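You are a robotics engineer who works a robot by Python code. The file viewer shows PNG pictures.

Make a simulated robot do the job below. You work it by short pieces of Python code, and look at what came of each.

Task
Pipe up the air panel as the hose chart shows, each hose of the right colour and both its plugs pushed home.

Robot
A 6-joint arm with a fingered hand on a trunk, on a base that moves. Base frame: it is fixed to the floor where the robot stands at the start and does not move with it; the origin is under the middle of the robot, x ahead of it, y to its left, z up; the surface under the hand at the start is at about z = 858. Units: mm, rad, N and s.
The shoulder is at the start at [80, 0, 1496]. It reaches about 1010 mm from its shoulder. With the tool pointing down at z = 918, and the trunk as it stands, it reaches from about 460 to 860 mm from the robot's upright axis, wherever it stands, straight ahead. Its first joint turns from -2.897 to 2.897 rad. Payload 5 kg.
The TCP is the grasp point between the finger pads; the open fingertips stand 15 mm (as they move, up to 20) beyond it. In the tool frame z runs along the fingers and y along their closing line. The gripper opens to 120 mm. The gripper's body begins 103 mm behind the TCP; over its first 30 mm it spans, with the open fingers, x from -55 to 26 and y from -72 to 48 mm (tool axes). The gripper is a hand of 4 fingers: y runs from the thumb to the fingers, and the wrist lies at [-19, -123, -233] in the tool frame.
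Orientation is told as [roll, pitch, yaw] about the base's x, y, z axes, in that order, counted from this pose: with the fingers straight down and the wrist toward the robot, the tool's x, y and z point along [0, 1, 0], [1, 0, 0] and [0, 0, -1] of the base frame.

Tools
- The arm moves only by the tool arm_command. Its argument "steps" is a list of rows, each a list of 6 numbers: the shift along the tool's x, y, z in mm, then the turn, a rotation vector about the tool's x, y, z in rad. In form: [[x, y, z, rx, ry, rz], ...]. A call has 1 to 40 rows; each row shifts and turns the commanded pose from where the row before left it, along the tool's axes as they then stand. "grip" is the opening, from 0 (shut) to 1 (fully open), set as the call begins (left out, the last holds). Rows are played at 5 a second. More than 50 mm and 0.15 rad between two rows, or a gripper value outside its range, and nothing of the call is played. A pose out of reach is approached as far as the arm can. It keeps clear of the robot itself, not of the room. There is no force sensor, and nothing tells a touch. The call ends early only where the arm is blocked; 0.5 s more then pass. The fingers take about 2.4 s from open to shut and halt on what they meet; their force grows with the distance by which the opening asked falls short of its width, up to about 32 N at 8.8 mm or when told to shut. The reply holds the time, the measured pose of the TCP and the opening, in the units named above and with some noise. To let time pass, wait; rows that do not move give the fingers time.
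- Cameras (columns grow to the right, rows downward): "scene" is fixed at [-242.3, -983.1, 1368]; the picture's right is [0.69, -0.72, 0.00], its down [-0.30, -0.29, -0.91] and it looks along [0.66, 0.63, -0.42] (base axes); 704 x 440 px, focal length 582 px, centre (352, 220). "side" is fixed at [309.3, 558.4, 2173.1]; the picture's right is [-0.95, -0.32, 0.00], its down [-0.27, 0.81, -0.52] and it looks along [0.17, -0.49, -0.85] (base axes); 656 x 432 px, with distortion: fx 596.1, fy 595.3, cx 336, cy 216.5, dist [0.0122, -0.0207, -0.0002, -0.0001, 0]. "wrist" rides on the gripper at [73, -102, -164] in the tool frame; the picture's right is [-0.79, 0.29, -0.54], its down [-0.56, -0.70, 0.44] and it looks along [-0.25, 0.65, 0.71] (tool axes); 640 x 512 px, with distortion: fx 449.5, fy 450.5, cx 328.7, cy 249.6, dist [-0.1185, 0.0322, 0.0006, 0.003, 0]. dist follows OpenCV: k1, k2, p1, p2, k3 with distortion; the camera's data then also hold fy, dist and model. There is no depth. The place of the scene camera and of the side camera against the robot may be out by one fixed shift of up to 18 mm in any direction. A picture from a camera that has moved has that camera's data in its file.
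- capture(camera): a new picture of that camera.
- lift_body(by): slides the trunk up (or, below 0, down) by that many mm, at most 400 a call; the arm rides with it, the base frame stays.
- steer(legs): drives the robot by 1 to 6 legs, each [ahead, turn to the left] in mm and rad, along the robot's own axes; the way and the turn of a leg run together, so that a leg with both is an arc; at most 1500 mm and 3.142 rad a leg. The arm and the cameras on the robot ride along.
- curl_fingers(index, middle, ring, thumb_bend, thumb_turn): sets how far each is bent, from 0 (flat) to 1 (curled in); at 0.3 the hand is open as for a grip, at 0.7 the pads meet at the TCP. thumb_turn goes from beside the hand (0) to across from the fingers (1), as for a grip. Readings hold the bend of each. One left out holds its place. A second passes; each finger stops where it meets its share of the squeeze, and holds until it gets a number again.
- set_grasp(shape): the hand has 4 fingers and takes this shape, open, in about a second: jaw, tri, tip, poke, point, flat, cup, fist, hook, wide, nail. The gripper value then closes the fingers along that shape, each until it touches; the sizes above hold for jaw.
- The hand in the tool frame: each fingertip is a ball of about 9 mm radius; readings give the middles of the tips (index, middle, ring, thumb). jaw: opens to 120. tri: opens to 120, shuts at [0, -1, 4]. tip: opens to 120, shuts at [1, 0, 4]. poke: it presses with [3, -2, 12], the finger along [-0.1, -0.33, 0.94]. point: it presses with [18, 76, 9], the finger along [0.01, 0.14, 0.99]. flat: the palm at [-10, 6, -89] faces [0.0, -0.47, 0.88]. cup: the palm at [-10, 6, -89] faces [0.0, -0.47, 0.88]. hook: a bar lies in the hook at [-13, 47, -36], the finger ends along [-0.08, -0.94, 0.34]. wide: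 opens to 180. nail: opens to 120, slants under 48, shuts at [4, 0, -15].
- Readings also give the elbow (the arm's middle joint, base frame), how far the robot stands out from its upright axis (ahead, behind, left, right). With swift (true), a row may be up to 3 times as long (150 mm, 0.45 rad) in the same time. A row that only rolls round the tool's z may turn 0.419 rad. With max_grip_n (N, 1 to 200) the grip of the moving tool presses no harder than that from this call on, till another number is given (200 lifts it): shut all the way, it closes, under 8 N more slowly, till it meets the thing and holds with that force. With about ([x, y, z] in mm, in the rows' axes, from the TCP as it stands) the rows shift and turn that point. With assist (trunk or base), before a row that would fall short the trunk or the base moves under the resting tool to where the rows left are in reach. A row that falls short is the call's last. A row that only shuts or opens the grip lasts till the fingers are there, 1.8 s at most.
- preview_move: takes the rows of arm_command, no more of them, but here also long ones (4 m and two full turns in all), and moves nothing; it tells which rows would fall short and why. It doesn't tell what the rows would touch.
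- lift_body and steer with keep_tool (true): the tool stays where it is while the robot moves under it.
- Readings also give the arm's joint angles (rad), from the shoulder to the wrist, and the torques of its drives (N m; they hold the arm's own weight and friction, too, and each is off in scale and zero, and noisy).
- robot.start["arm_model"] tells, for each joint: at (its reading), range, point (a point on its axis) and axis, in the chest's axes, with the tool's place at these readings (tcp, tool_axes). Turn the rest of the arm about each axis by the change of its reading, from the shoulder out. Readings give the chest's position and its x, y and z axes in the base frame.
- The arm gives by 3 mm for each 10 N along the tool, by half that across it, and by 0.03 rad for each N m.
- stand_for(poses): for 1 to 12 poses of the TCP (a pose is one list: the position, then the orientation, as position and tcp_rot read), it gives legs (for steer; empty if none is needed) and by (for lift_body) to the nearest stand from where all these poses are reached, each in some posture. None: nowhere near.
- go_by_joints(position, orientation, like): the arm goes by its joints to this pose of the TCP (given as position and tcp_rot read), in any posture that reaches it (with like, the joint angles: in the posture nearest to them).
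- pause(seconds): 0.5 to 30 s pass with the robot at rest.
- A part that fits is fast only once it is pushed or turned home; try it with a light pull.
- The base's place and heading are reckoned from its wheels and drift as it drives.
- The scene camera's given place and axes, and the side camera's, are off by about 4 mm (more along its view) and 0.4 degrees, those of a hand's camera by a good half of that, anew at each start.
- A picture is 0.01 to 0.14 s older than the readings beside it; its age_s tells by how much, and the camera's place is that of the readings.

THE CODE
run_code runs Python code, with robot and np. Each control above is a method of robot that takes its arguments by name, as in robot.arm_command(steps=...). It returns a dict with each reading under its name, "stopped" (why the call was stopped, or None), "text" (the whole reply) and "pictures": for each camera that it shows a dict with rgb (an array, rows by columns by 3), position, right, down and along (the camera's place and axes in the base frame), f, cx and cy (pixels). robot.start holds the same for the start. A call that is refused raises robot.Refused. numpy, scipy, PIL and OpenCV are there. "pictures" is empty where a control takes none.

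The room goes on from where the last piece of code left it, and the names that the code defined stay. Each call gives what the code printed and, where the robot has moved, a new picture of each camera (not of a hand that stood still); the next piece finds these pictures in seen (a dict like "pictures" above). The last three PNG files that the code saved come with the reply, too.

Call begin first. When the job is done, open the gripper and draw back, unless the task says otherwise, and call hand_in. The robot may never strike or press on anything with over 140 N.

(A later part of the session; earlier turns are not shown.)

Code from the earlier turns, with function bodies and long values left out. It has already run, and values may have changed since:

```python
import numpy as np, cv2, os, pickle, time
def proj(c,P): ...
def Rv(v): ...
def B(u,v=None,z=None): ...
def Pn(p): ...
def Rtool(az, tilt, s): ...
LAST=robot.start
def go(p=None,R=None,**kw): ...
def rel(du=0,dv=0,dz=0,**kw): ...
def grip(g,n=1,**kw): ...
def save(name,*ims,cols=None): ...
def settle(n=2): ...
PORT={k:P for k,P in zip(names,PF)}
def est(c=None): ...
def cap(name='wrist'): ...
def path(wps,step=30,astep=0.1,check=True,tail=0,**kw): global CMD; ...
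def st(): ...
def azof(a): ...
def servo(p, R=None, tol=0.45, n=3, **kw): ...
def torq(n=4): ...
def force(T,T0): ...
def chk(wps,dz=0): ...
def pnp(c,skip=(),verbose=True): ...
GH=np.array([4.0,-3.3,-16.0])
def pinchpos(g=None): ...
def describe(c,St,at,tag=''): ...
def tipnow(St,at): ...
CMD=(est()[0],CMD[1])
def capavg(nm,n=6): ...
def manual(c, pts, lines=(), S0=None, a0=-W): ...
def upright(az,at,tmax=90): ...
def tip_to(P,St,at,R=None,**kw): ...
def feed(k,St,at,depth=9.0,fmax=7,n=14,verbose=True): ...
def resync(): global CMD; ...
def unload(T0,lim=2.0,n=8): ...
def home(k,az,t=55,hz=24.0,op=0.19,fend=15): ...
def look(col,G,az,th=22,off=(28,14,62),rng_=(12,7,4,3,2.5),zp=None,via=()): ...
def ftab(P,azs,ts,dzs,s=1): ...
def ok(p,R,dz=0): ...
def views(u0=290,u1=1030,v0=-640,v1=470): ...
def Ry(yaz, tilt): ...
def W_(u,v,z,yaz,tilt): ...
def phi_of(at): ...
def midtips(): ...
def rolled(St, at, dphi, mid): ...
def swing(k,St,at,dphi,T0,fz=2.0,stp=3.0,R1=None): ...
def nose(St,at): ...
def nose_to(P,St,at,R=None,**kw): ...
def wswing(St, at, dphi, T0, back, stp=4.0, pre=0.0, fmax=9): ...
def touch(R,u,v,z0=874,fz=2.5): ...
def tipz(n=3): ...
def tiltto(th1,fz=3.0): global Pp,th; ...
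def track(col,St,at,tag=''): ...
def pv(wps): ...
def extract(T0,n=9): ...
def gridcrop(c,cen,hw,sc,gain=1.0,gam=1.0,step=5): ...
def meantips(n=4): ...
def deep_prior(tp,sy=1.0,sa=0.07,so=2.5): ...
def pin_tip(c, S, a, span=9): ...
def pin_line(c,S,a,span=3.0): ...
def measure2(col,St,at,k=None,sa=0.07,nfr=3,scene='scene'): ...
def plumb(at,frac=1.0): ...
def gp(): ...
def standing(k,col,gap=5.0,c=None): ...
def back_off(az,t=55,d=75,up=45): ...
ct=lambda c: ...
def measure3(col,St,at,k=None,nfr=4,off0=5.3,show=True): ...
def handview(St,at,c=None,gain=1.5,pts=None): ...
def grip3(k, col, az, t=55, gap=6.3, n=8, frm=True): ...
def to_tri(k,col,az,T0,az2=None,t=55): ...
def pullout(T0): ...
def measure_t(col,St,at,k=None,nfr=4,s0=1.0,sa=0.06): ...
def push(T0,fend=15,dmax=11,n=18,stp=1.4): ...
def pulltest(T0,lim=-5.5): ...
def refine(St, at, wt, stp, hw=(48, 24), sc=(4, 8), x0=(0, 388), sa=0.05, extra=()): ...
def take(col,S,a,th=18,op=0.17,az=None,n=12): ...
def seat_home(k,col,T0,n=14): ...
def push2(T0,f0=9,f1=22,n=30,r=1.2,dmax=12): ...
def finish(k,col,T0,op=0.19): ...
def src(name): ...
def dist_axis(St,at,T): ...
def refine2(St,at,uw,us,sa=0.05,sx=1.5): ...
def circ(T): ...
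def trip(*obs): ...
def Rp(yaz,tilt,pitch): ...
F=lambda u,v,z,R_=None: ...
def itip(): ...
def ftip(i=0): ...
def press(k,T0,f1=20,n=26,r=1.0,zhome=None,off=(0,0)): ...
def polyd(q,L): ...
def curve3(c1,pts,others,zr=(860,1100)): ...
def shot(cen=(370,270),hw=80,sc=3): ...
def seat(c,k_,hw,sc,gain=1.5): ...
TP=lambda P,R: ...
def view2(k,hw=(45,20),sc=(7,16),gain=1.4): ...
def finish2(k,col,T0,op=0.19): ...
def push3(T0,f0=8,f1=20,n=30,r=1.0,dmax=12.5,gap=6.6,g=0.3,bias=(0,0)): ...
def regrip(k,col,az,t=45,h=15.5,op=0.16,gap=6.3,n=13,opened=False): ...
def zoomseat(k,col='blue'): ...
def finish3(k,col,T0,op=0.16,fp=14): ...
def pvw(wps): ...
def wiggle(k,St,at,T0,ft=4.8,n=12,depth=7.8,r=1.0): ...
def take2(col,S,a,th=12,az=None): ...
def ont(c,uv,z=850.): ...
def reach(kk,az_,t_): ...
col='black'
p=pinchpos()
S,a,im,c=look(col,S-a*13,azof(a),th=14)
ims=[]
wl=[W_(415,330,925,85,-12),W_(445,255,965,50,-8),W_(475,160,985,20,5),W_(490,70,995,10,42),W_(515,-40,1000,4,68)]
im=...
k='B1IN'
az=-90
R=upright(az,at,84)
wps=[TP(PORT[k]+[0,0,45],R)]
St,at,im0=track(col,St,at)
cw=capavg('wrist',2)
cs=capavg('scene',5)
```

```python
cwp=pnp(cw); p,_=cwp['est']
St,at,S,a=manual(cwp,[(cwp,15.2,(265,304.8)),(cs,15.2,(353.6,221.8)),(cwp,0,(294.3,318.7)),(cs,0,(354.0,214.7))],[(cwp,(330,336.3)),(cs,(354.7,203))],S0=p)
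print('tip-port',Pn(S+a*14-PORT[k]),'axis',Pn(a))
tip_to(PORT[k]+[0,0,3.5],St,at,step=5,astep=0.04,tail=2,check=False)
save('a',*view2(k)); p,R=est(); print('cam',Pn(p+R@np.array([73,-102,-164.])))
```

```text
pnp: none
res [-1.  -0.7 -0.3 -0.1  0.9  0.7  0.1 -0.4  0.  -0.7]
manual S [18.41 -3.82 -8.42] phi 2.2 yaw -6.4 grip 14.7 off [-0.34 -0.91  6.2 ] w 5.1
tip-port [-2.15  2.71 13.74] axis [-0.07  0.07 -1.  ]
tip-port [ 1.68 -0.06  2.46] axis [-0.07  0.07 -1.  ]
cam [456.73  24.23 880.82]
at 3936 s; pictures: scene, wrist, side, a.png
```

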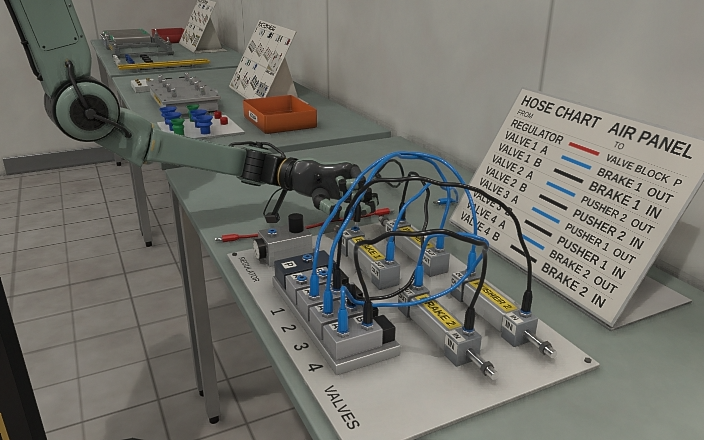

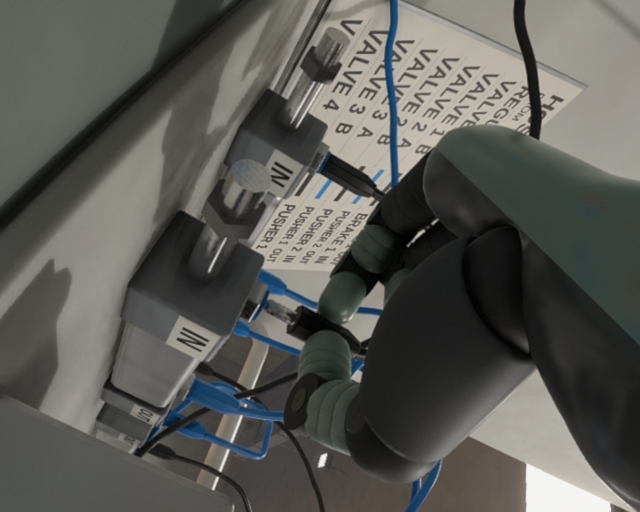

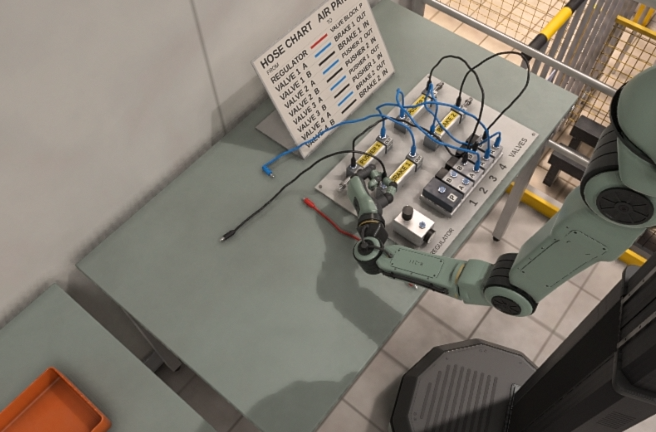

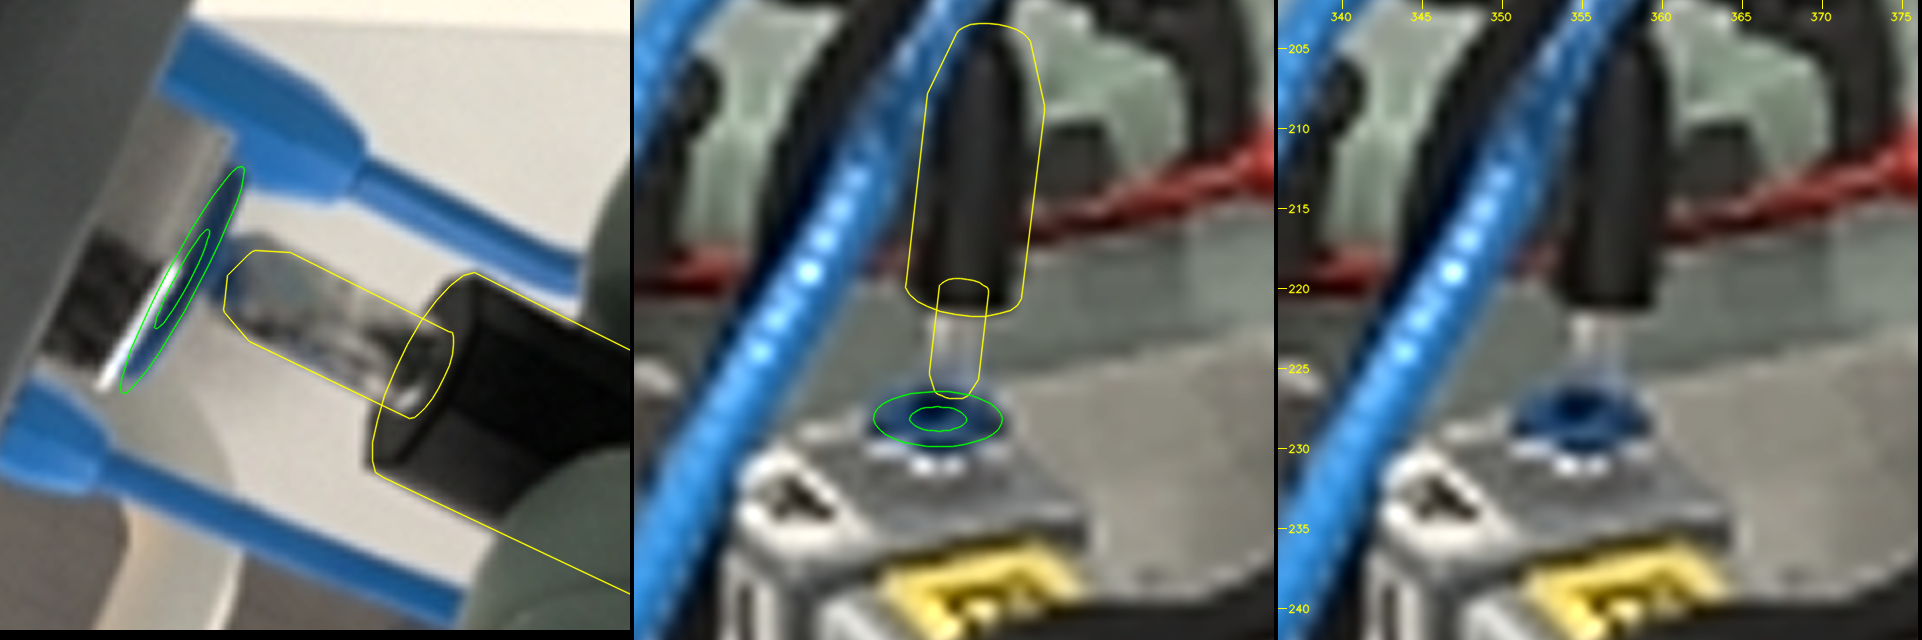

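```python
w_=np.cross(B(-0.04,0,-1),B(0,0,-1)); Rn=Rv(w_)@CMD[1]
tip_to(PORT[k]+[0,0,3.5],St,at,Rn,step=5,astep=0.03,tail=2,check=False)
e=Pn(PORT[k]+[0,0,3]-tipnow(St,at)); print(e); rel(*e,check=False,tail=1)
save('b',*view2(k)); p,R=est(); print('cam',Pn(p+R@np.array([73,-102,-164.])))
z,f,T0=feed(k,St,at,depth=7.8,fmax=5.5)
if z>-7.0: z=wiggle(k,St,at,T0)
save('a',*view2(k))
```

```text
[ 1.17 -0.35 -0.28]
tip-port [-0.3  -0.13  2.96] axis [-0.03  0.07 -1.  ]
cam [455.81  23.84 877.55]
feed z:F 2.0:0.3 -0.0:0.5 -1.7:-0.1 -4.1:1.3 -4.3:3.0 -4.8:3.8 -8.0:3.0 -7.8:6.2 last F [-3.    1.47  6.2 ] xy [0.9  0.92]
tip-port [ 0.72  0.98 -7.87] axis [-0.03  0.07 -1.  ]
at 3949 s; pictures: scene, wrist, side, b.png, a.png
```

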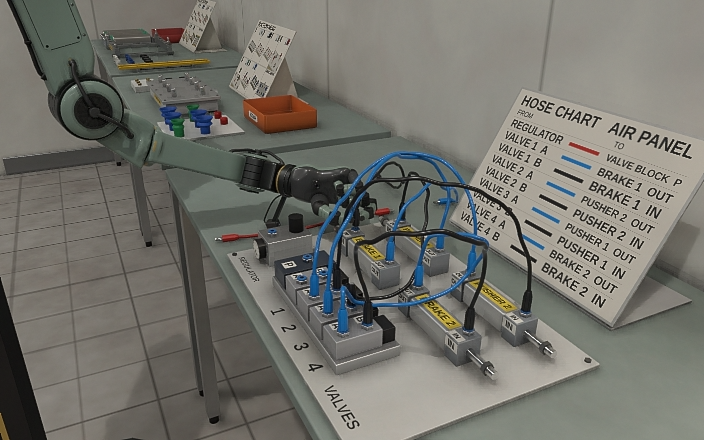

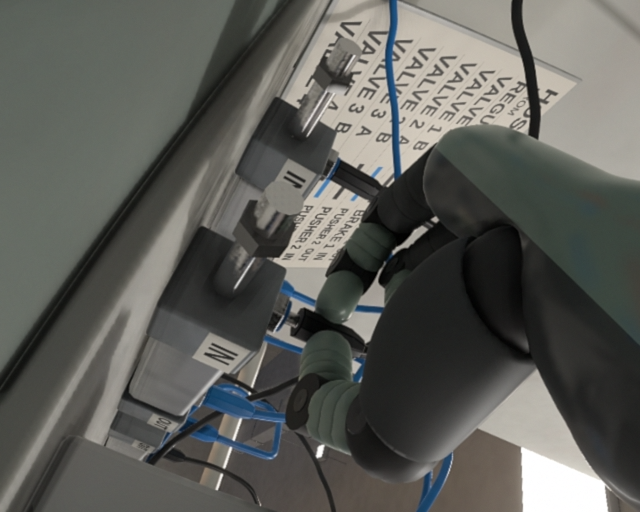

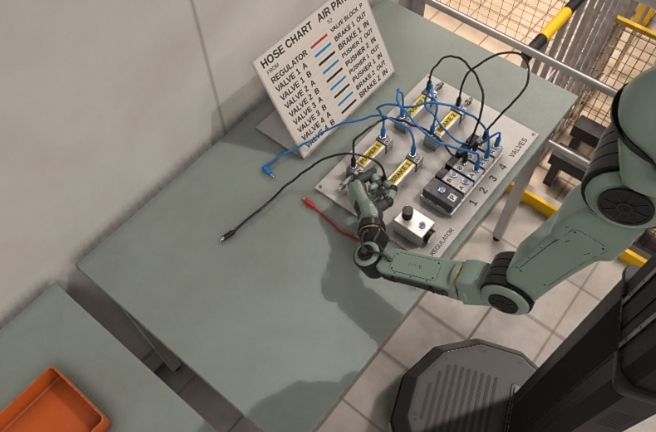

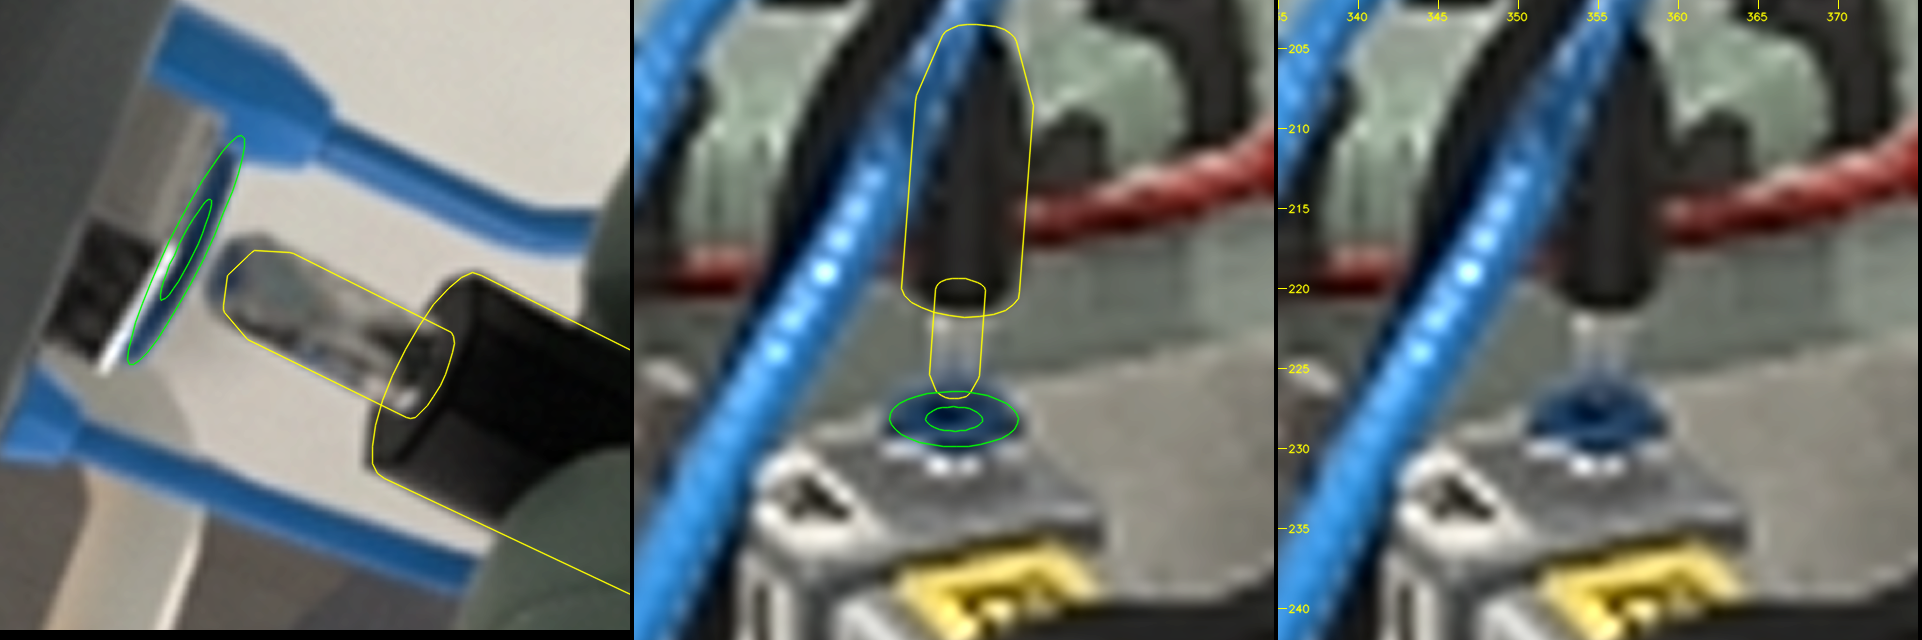

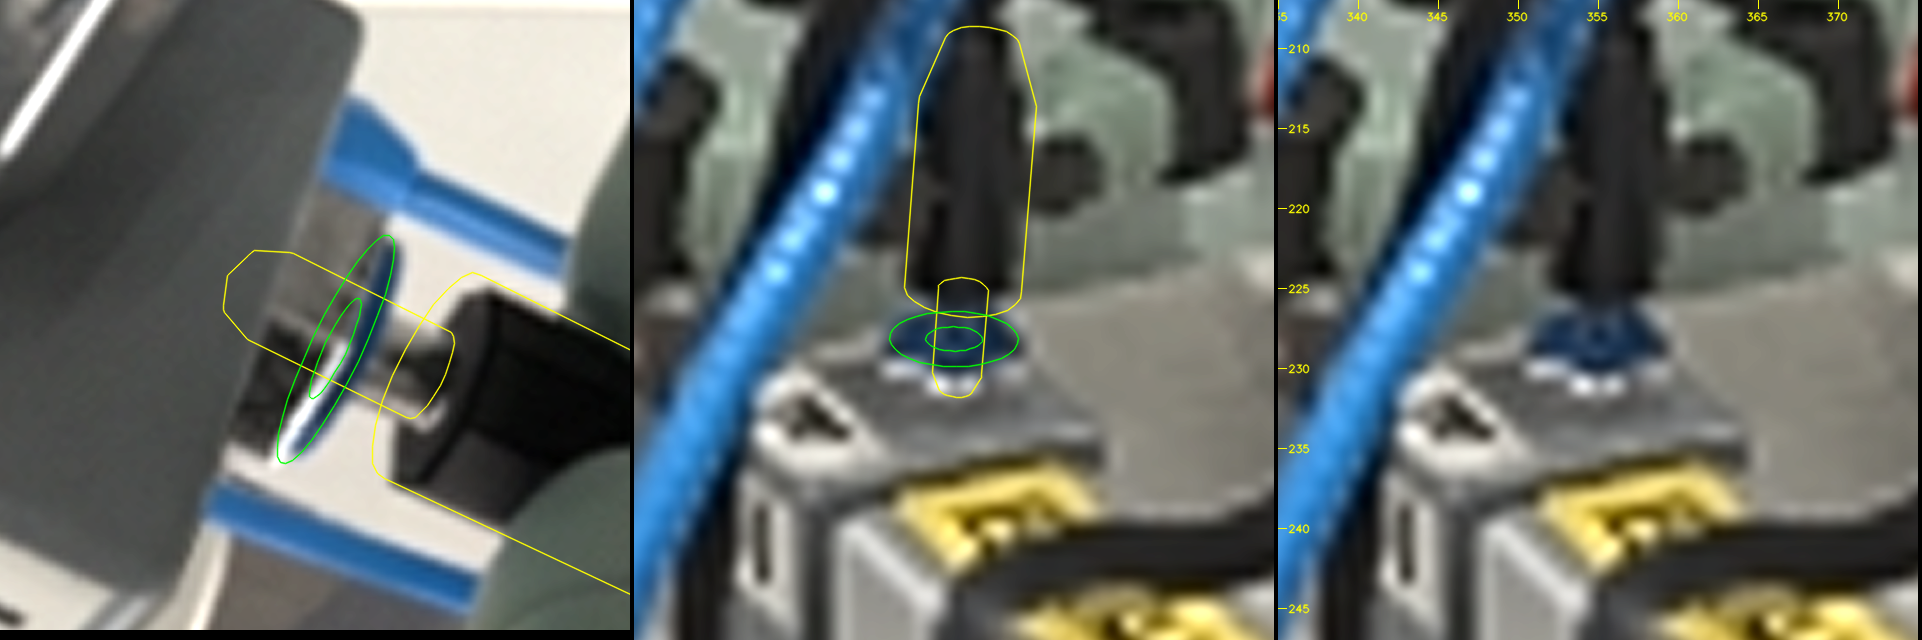

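```python
code='''
def renail(k,col,T0,t=46,az=-90,h=16):
    unload(T0); grip(0.17,max_grip_n=200); settle(1); resync()
    R=Rtool(az,t,1); ph=np.radians(90-t); GQ=GH+np.array([0,0.8,0])+2.5*np.array([-np.sin(ph),0,np.cos(ph)])
    P=PORT[k]+[0,0,6.8+h]; Rm=Rtool(az,66,1)
    wps=[(P-Rm@GQ,Rm),(P-R@GQ,R)]; assert chk(wps); path(wps,step=4,astep=0.06,tail=1); servo(P-R@GQ,R,step=3,check=False)
    S,a,im=standing(k,col,6.8); assert 3<S[2]-PORT[k][2]<10
    p,R=est(); e=(S-a*h)-(p+R@GQ); print(Pn(e)); go(CMD[0]+e,check=False,tail=1)
    T0=torq(4); grip(0,max_grip_n=5); settle(2); grip(0,max_grip_n=12); settle(1)
    c=pnp(cap(),skip=(k,),verbose=False); p,R=c['est']; St,at=R.T@(S-p),R.T@a; describe(c,St,at,'held')
    return St,at,T0,[im,handview(St,at,c)]
'''
open('lib49.py','w').write(code); exec(code,globals())
St,at,T0,ims=renail(k,col,T0,t=45)
pullout(T0); St,at,im=track(col,St,at); save('a',*ims,im)
```

```text
sim err 0.0 margin 0.94 jump 0.14 [ 0.42 -0.06  1.63 -0.75 -0.88 -0.06]
standing B1IN gap 7.0 lean [-0.03  0.06] n 80 rms 0.66
[ 1.38 -2.31  0.28]
held S [14.61 -2.88 -3.16] phi 41.9 yaw -1.9 grip 15.8 off [-1.43  0.01  1.59] w 6.0
holds
out -0.3:0.8 0.5:-4.5 1.6:-5.7 2.1:-7.3 3.2:-9.9
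Traceback (most recent call last):
  File "code406", line 15, in <module>
    pullout(T0); St,at,im=track(col,St,at); save('a',*ims,im)
    ~~~~~~~^^^^
AssertionError: held
at 3974 s; pictures: scene, wrist, side
```

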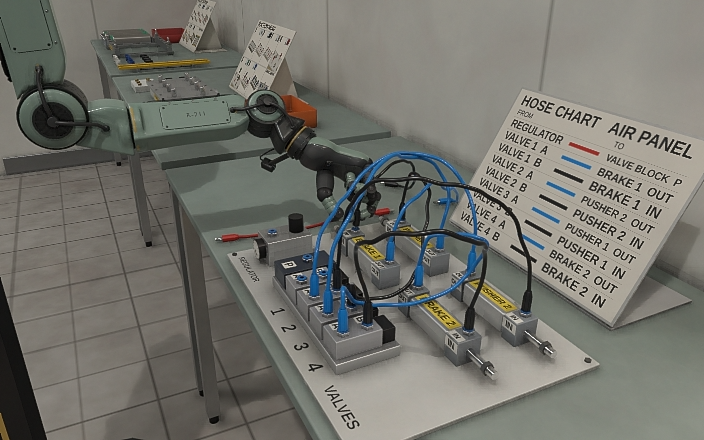

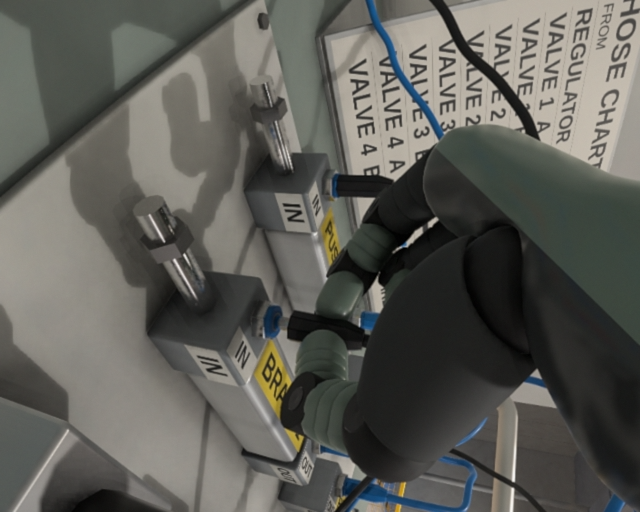

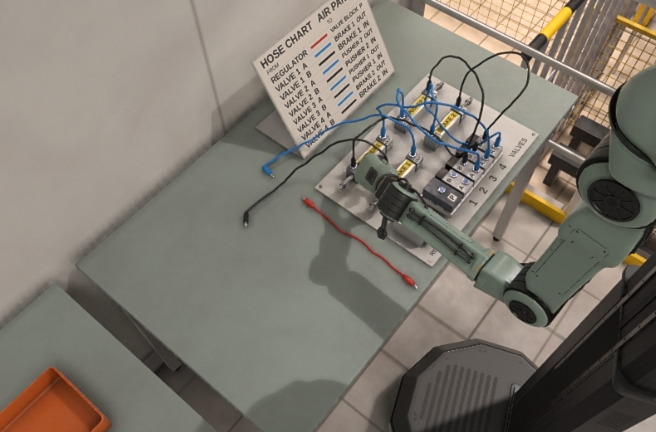

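```python
f=force(torq(3),T0); print(f,LAST['fingertips'])
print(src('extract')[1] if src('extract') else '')
unload(T0,lim=2.5); f=force(torq(3),T0); print(f)
S,a,im=standing(k,col,7.0); save('a',im,zoomseat(k,col))
```

```text
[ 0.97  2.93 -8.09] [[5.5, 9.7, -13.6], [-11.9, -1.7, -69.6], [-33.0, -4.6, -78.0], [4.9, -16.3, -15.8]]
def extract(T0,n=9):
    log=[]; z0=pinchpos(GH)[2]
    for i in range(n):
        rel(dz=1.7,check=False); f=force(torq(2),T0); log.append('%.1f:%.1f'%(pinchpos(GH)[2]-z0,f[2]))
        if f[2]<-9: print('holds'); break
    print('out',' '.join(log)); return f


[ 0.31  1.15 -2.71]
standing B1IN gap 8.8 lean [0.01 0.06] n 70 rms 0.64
at 3981 s; pictures: scene, wrist, side, a.png
```

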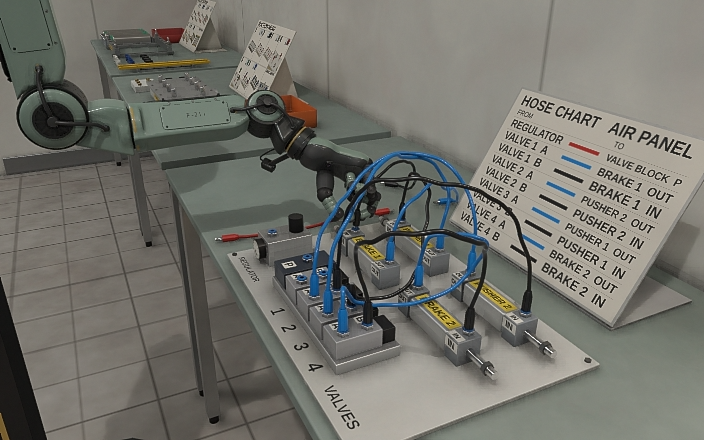

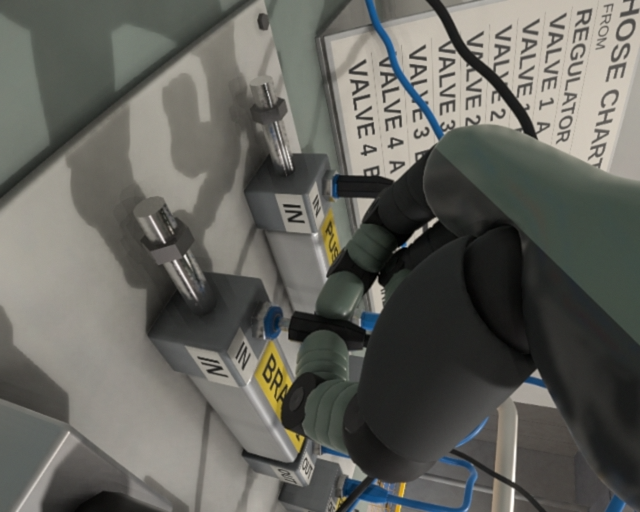

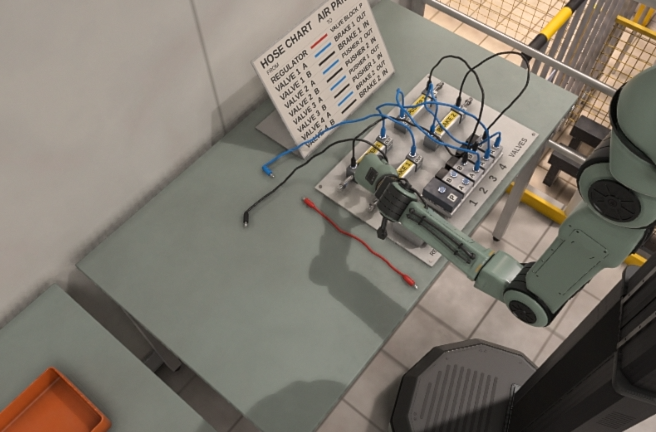

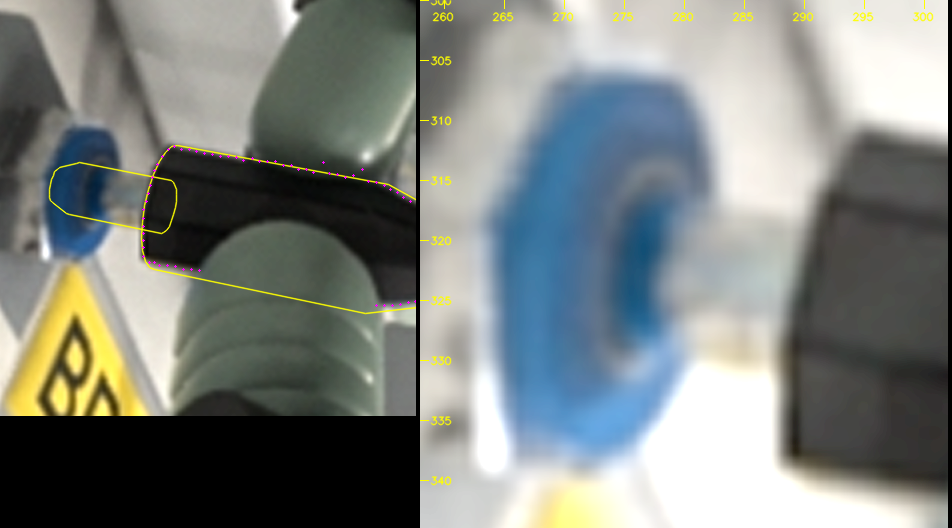

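```python
def ease_out(T0,n=12):
    log=[]; z0=est()[0][2]
    for i in range(n):
        f=force(torq(2),T0); an=i*2*np.pi/4
        rel(float(np.clip(f[0]*0.35,-.8,.8))+0.5*np.cos(an),float(np.clip(f[1]*0.35,-.8,.8))+0.5*np.sin(an),1.4 if f[2]>-6 else 0.2,check=False)
        f=force(torq(2),T0); z=est()[0][2]-z0; log.append('%.1f:%.1f(%.0f,%.0f)'%(z,f[2],f[0],f[1]))
        if z>7 and abs(f[2])<2.5: break
    print('ease',' '.join(log)); return z,f
rel(0.2,1.0,0,check=False)
z,f=ease_out(T0)
if z>6.5 and f[2]>-3: rel(dz=14,step=7,check=False); resync()
St,at,im=track(col,St,at); save('a',im)
```

```text
ease 1.3:-5.7(-0,1) 3.5:1.6(2,-2) 4.2:-0.8(2,-1) 7.4:-0.9(1,-2)
 t3994.0 n51 rms0.47 S [14.1  -2.36  0.61] phi 38.1 yaw -1.9 grip 17.5 off [-3.75  0.07  4.78] w 2.6
at 3994 s; pictures: scene, wrist, side, a.png
```

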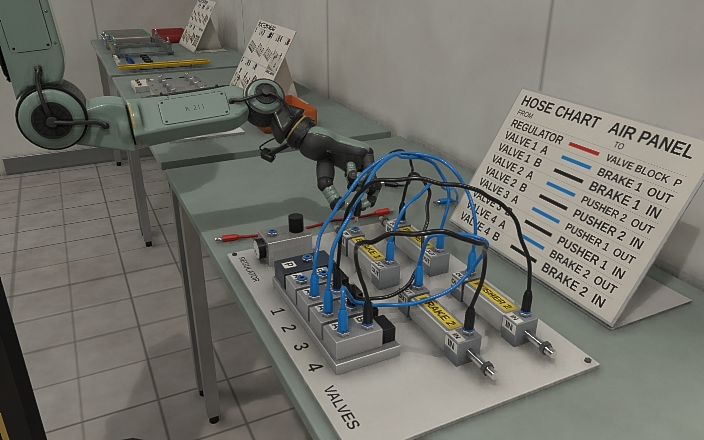

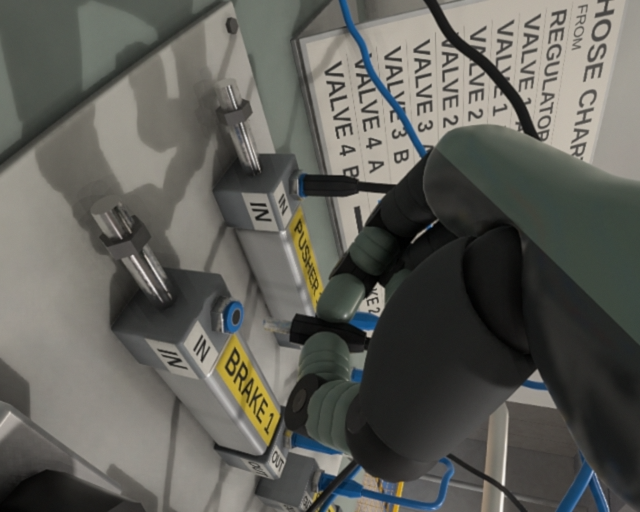

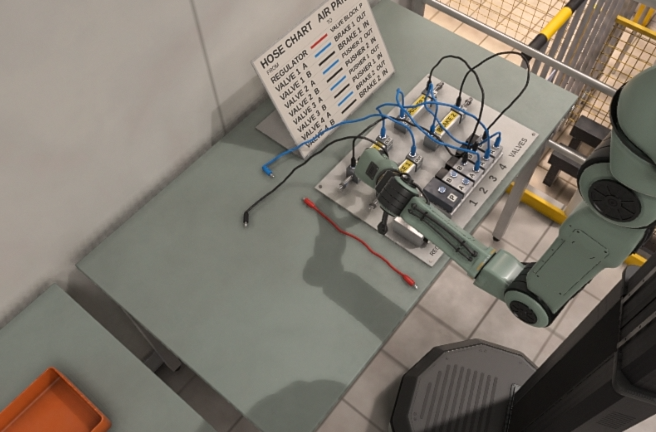

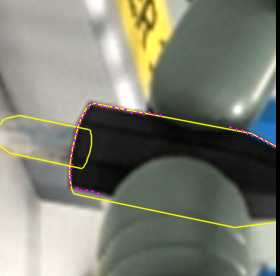

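```python
cw=capavg('wrist',2); cs=capavg('scene',5)
save('a',gridcrop(cw,(295,328),45,8,step=10,gain=2.0,gam=0.75),gridcrop(cs,proj(cs,PORT[k]+[0,0,30])[0],20,18,step=5,gain=1.5,gam=0.8))
print(Pn(tipnow(St,at)-PORT[k]))
```

```text
[ 1.07 -3.28 14.29]
at 3994 s; pictures: a.png
```

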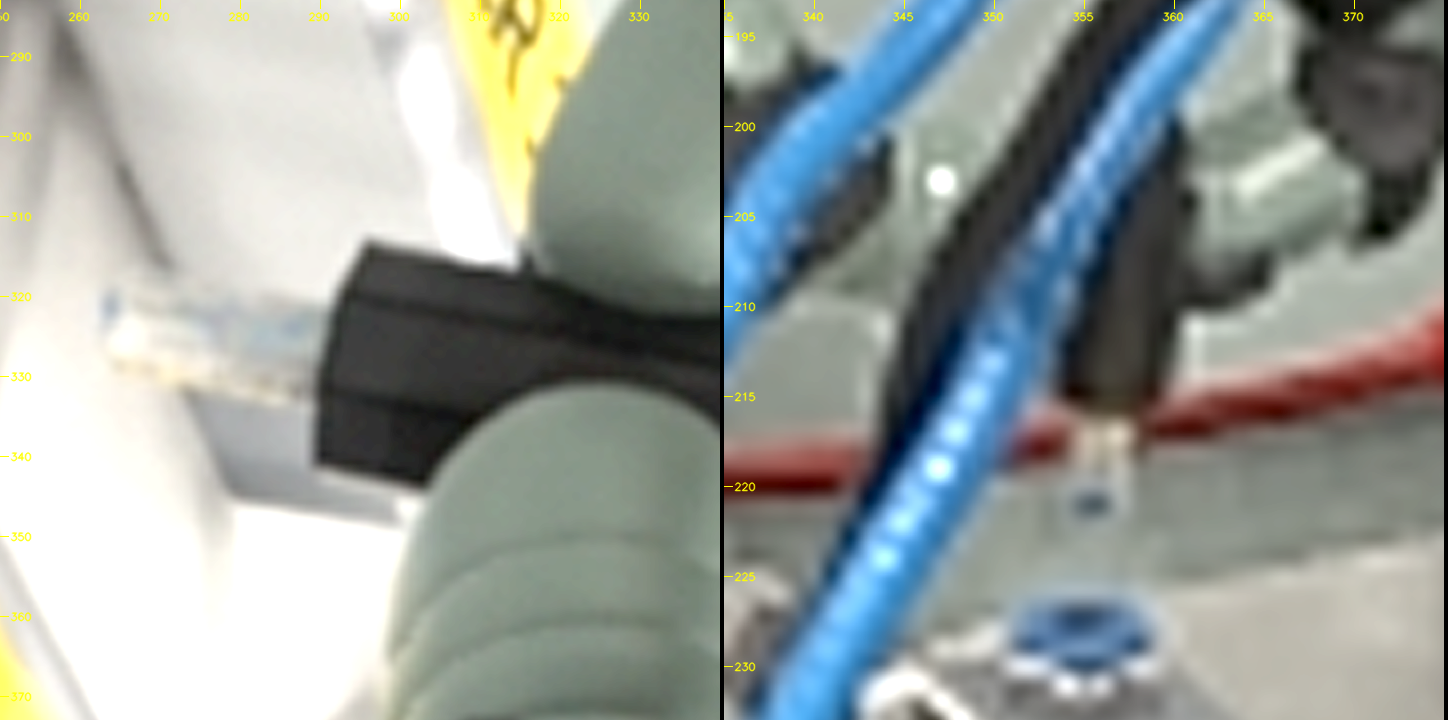

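```python
cwp=pnp(cw); p,_=cwp['est']
St,at,S,a=manual(cwp,[(cwp,15.2,(262.3,323)),(cs,15.2,(355.4,222.0)),(cwp,0,(293.0,327.3)),(cs,0,(356.3,214.6))],[(cwp,(330,333.5)),(cs,(357.8,203))],S0=p)
print('tip-port',Pn(S+a*14-PORT[k]),'axis',Pn(a))
tip_to(PORT[k]+[0,0,4.5],St,at,plumb(at,.7),step=5,astep=0.04,tail=2,check=False)
e=Pn(PORT[k]+[0,0,3.3]-tipnow(St,at)); rel(*e,check=False,tail=1)
save('a',*view2(k))
```

```text
pnp ['B1IN'] shift [ 0.12  0.26 -0.27] res 0.02
res [-0.5 -0.3  0.2  0.3  0.6  0.4 -0.   0.4  0.2  0.4]
manual S [15.02 -3.1  -0.85] phi 41.2 yaw -2.8 grip 17.6 off [-2.28 -0.39  2.57] w 2.6
tip-port [ 0.24 -1.99 13.96] axis [-0.05  0.07 -1.  ]
tip-port [-0.2  -0.31  3.47] axis [-0.01  0.02 -1.  ]
at 3996 s; pictures: scene, wrist, side, a.png
```

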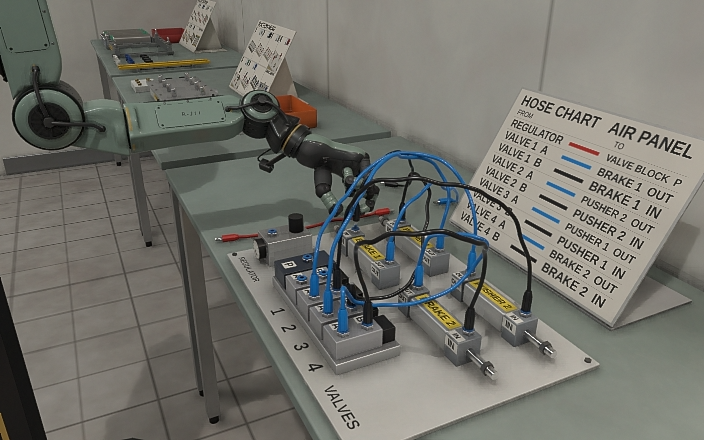

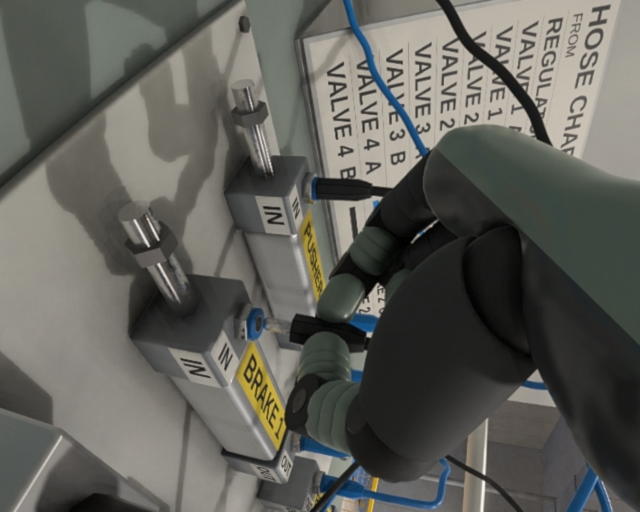

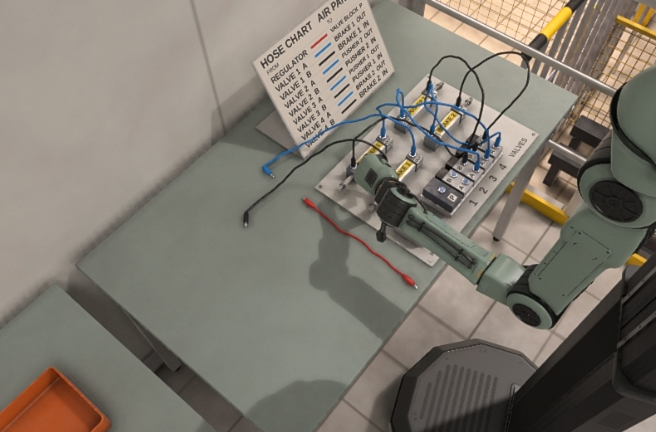

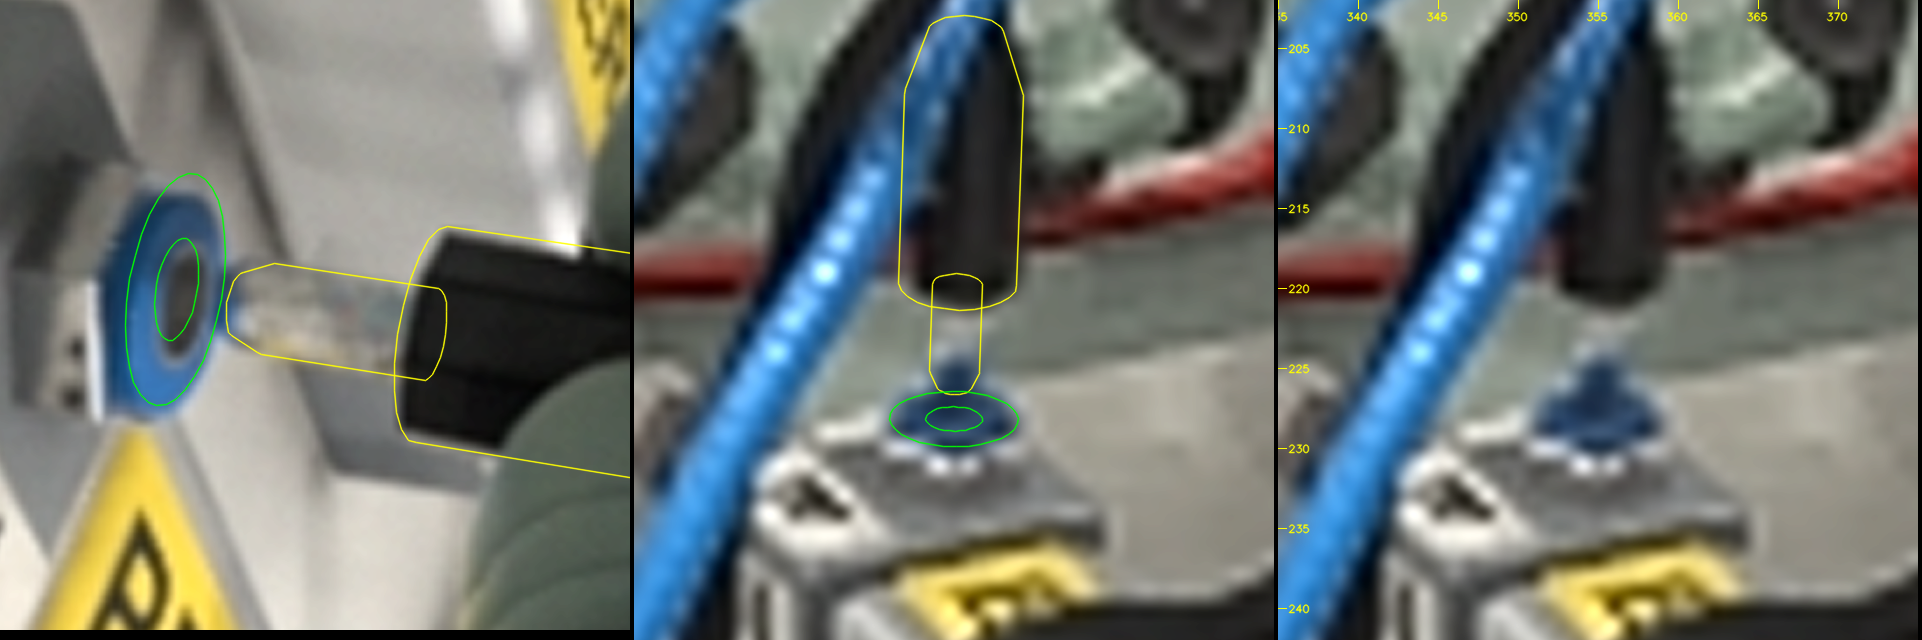

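```python
z,f,T0=feed(k,St,at,depth=7.3,fmax=5.5)
if z>-6.5: z=wiggle(k,St,at,T0,depth=7.2)
save('b',*view2(k)); assert z<-6.0
St,at,T0,ims=to_tri(k,col,az,T0,az2=-90,t=53); save('a',*ims)
```

```text
feed z:F 1.9:-0.8 1.1:-0.2 -1.5:0.0 -2.7:1.5 -4.3:2.3 -5.3:4.4 -5.1:4.3 -7.6:5.0 last F [-0.28  0.15  5.03] xy [1.07 0.45]
tip-port [ 0.89  0.33 -7.54] axis [-0.01  0.02 -1.  ]
standing B1IN gap 8.3 lean [-0.02  0.02] n 69 rms 0.68
grip3 w 6.0 [[11.1, 10.9, 4.9], [-10.7, 11.3, 4.6], [-33.1, -7.2, -76.4], [0.3, -15.1, 3.3]] St [10.02 -0.89 10.83]
at 4027 s; pictures: scene, wrist, side, b.png, a.png
```

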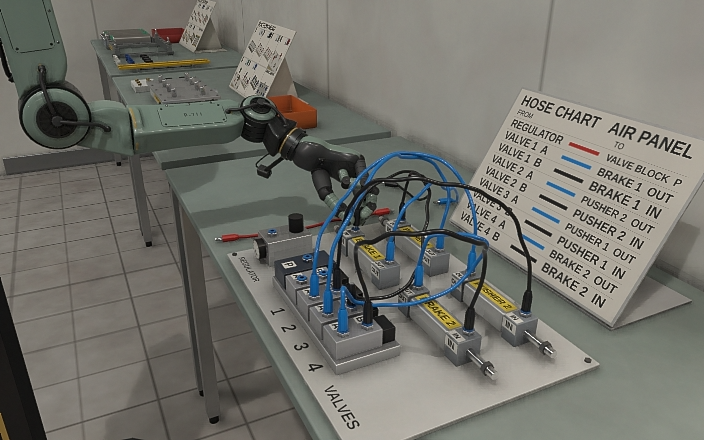

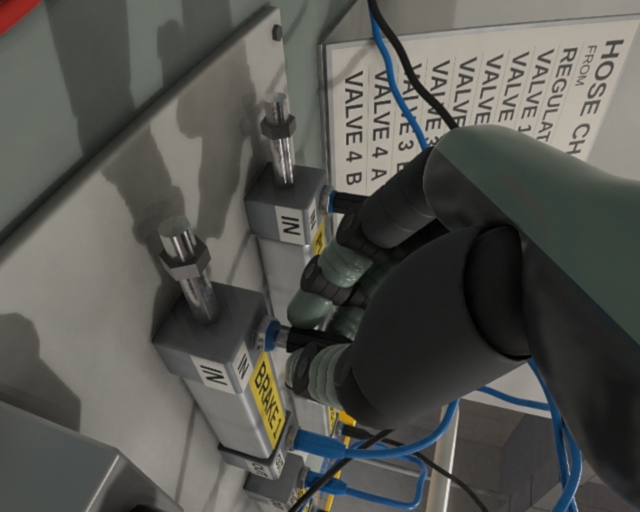

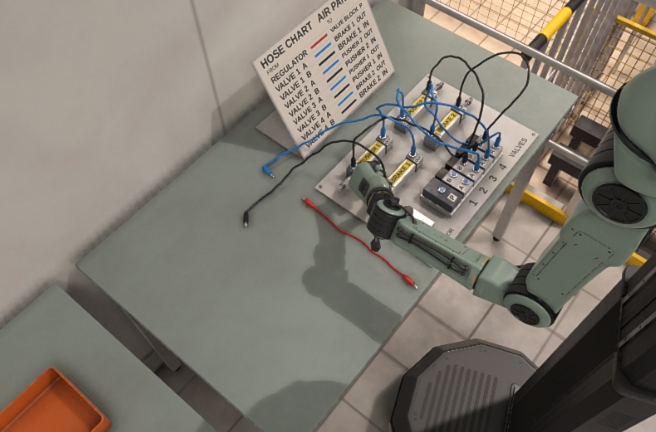

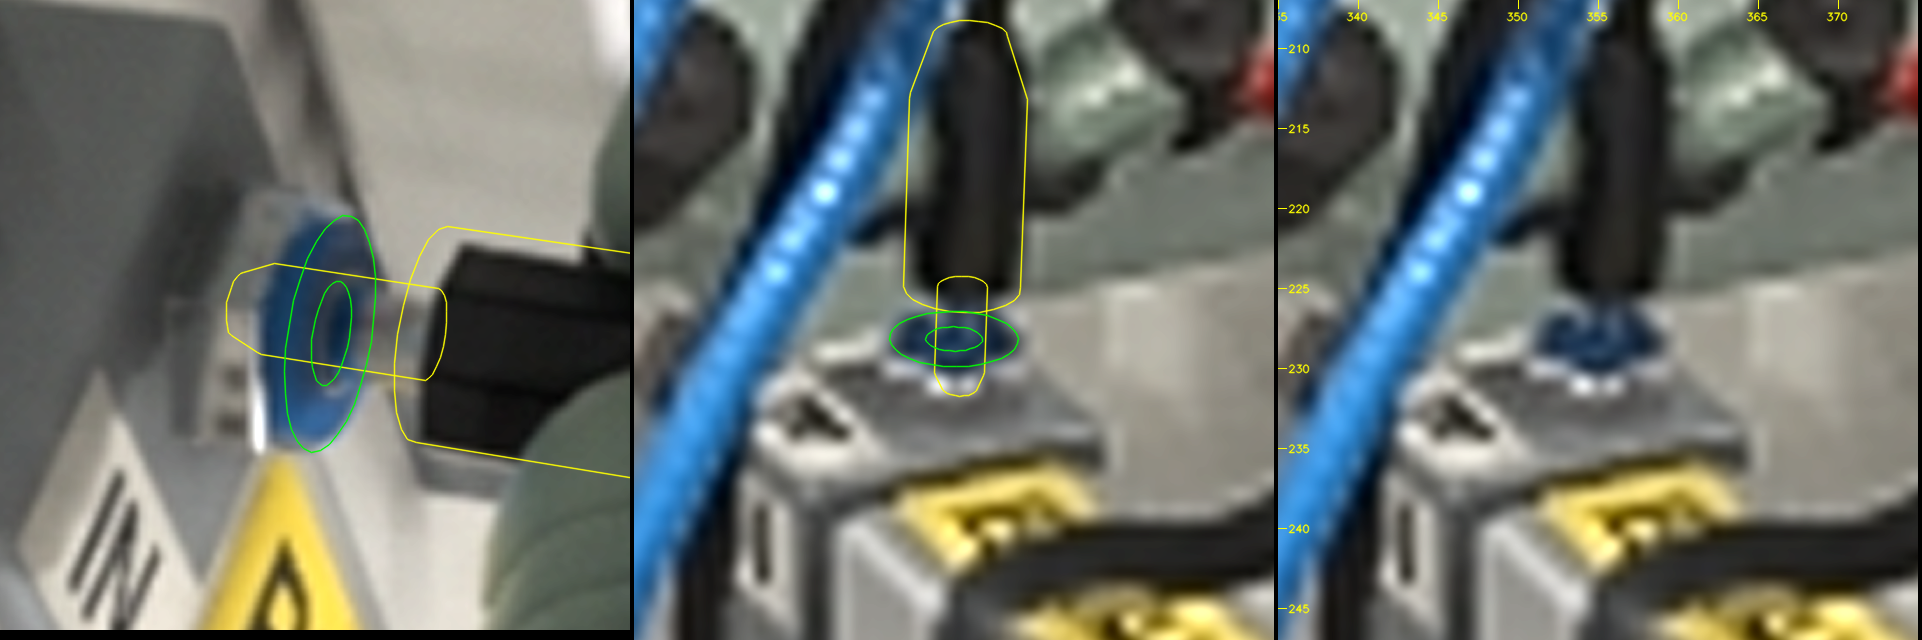

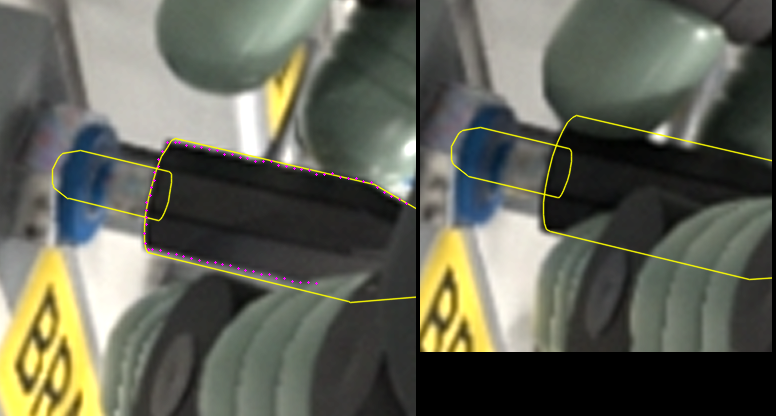

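```python
z,f=ease_out(T0); assert z>6.5 and f[2]>-3
rel(dz=14,step=7,check=False); resync()
k='1B'; az=-97; R=Rtool(az,47,1)
wps=[TP(B(525,-165,955),Rtool(az,49,1)),TP(B(450,-240,960),R),TP(PORT[k]+[0,0,20],R)]
print(pvw(wps)); assert chk(wps); path(wps,step=12,astep=0.06,tail=2)
cw=capavg('wrist',2); cs=capavg('scene',5); print(LAST['gripper_width'],LAST['fingertips'])
save('a',gridcrop(cw,(300,335),45,8,step=10,gain=2.0,gam=0.75),gridcrop(cs,proj(cs,PORT[k]+[0,0,32])[0],24,15,step=5,gain=1.5,gam=0.8))
```

```text
ease 0.6:-3.0(-1,1) 1.3:-3.4(-1,2) 2.8:-2.6(0,1) 5.0:0.1(0,0) 6.7:-0.2(0,0) 8.3:-0.2(-0,0)
ok
sim err 0.0 margin 0.60 jump 0.09 [ 0.83 -0.25  1.92 -0.5  -0.78 -0.45]
5.5 [[11.1, 10.9, 4.9], [-12.0, 11.6, 4.7], [-33.5, -5.0, -77.3], [-0.3, -14.1, 4.4]]
at 4043 s; pictures: scene, wrist, side, a.png
```

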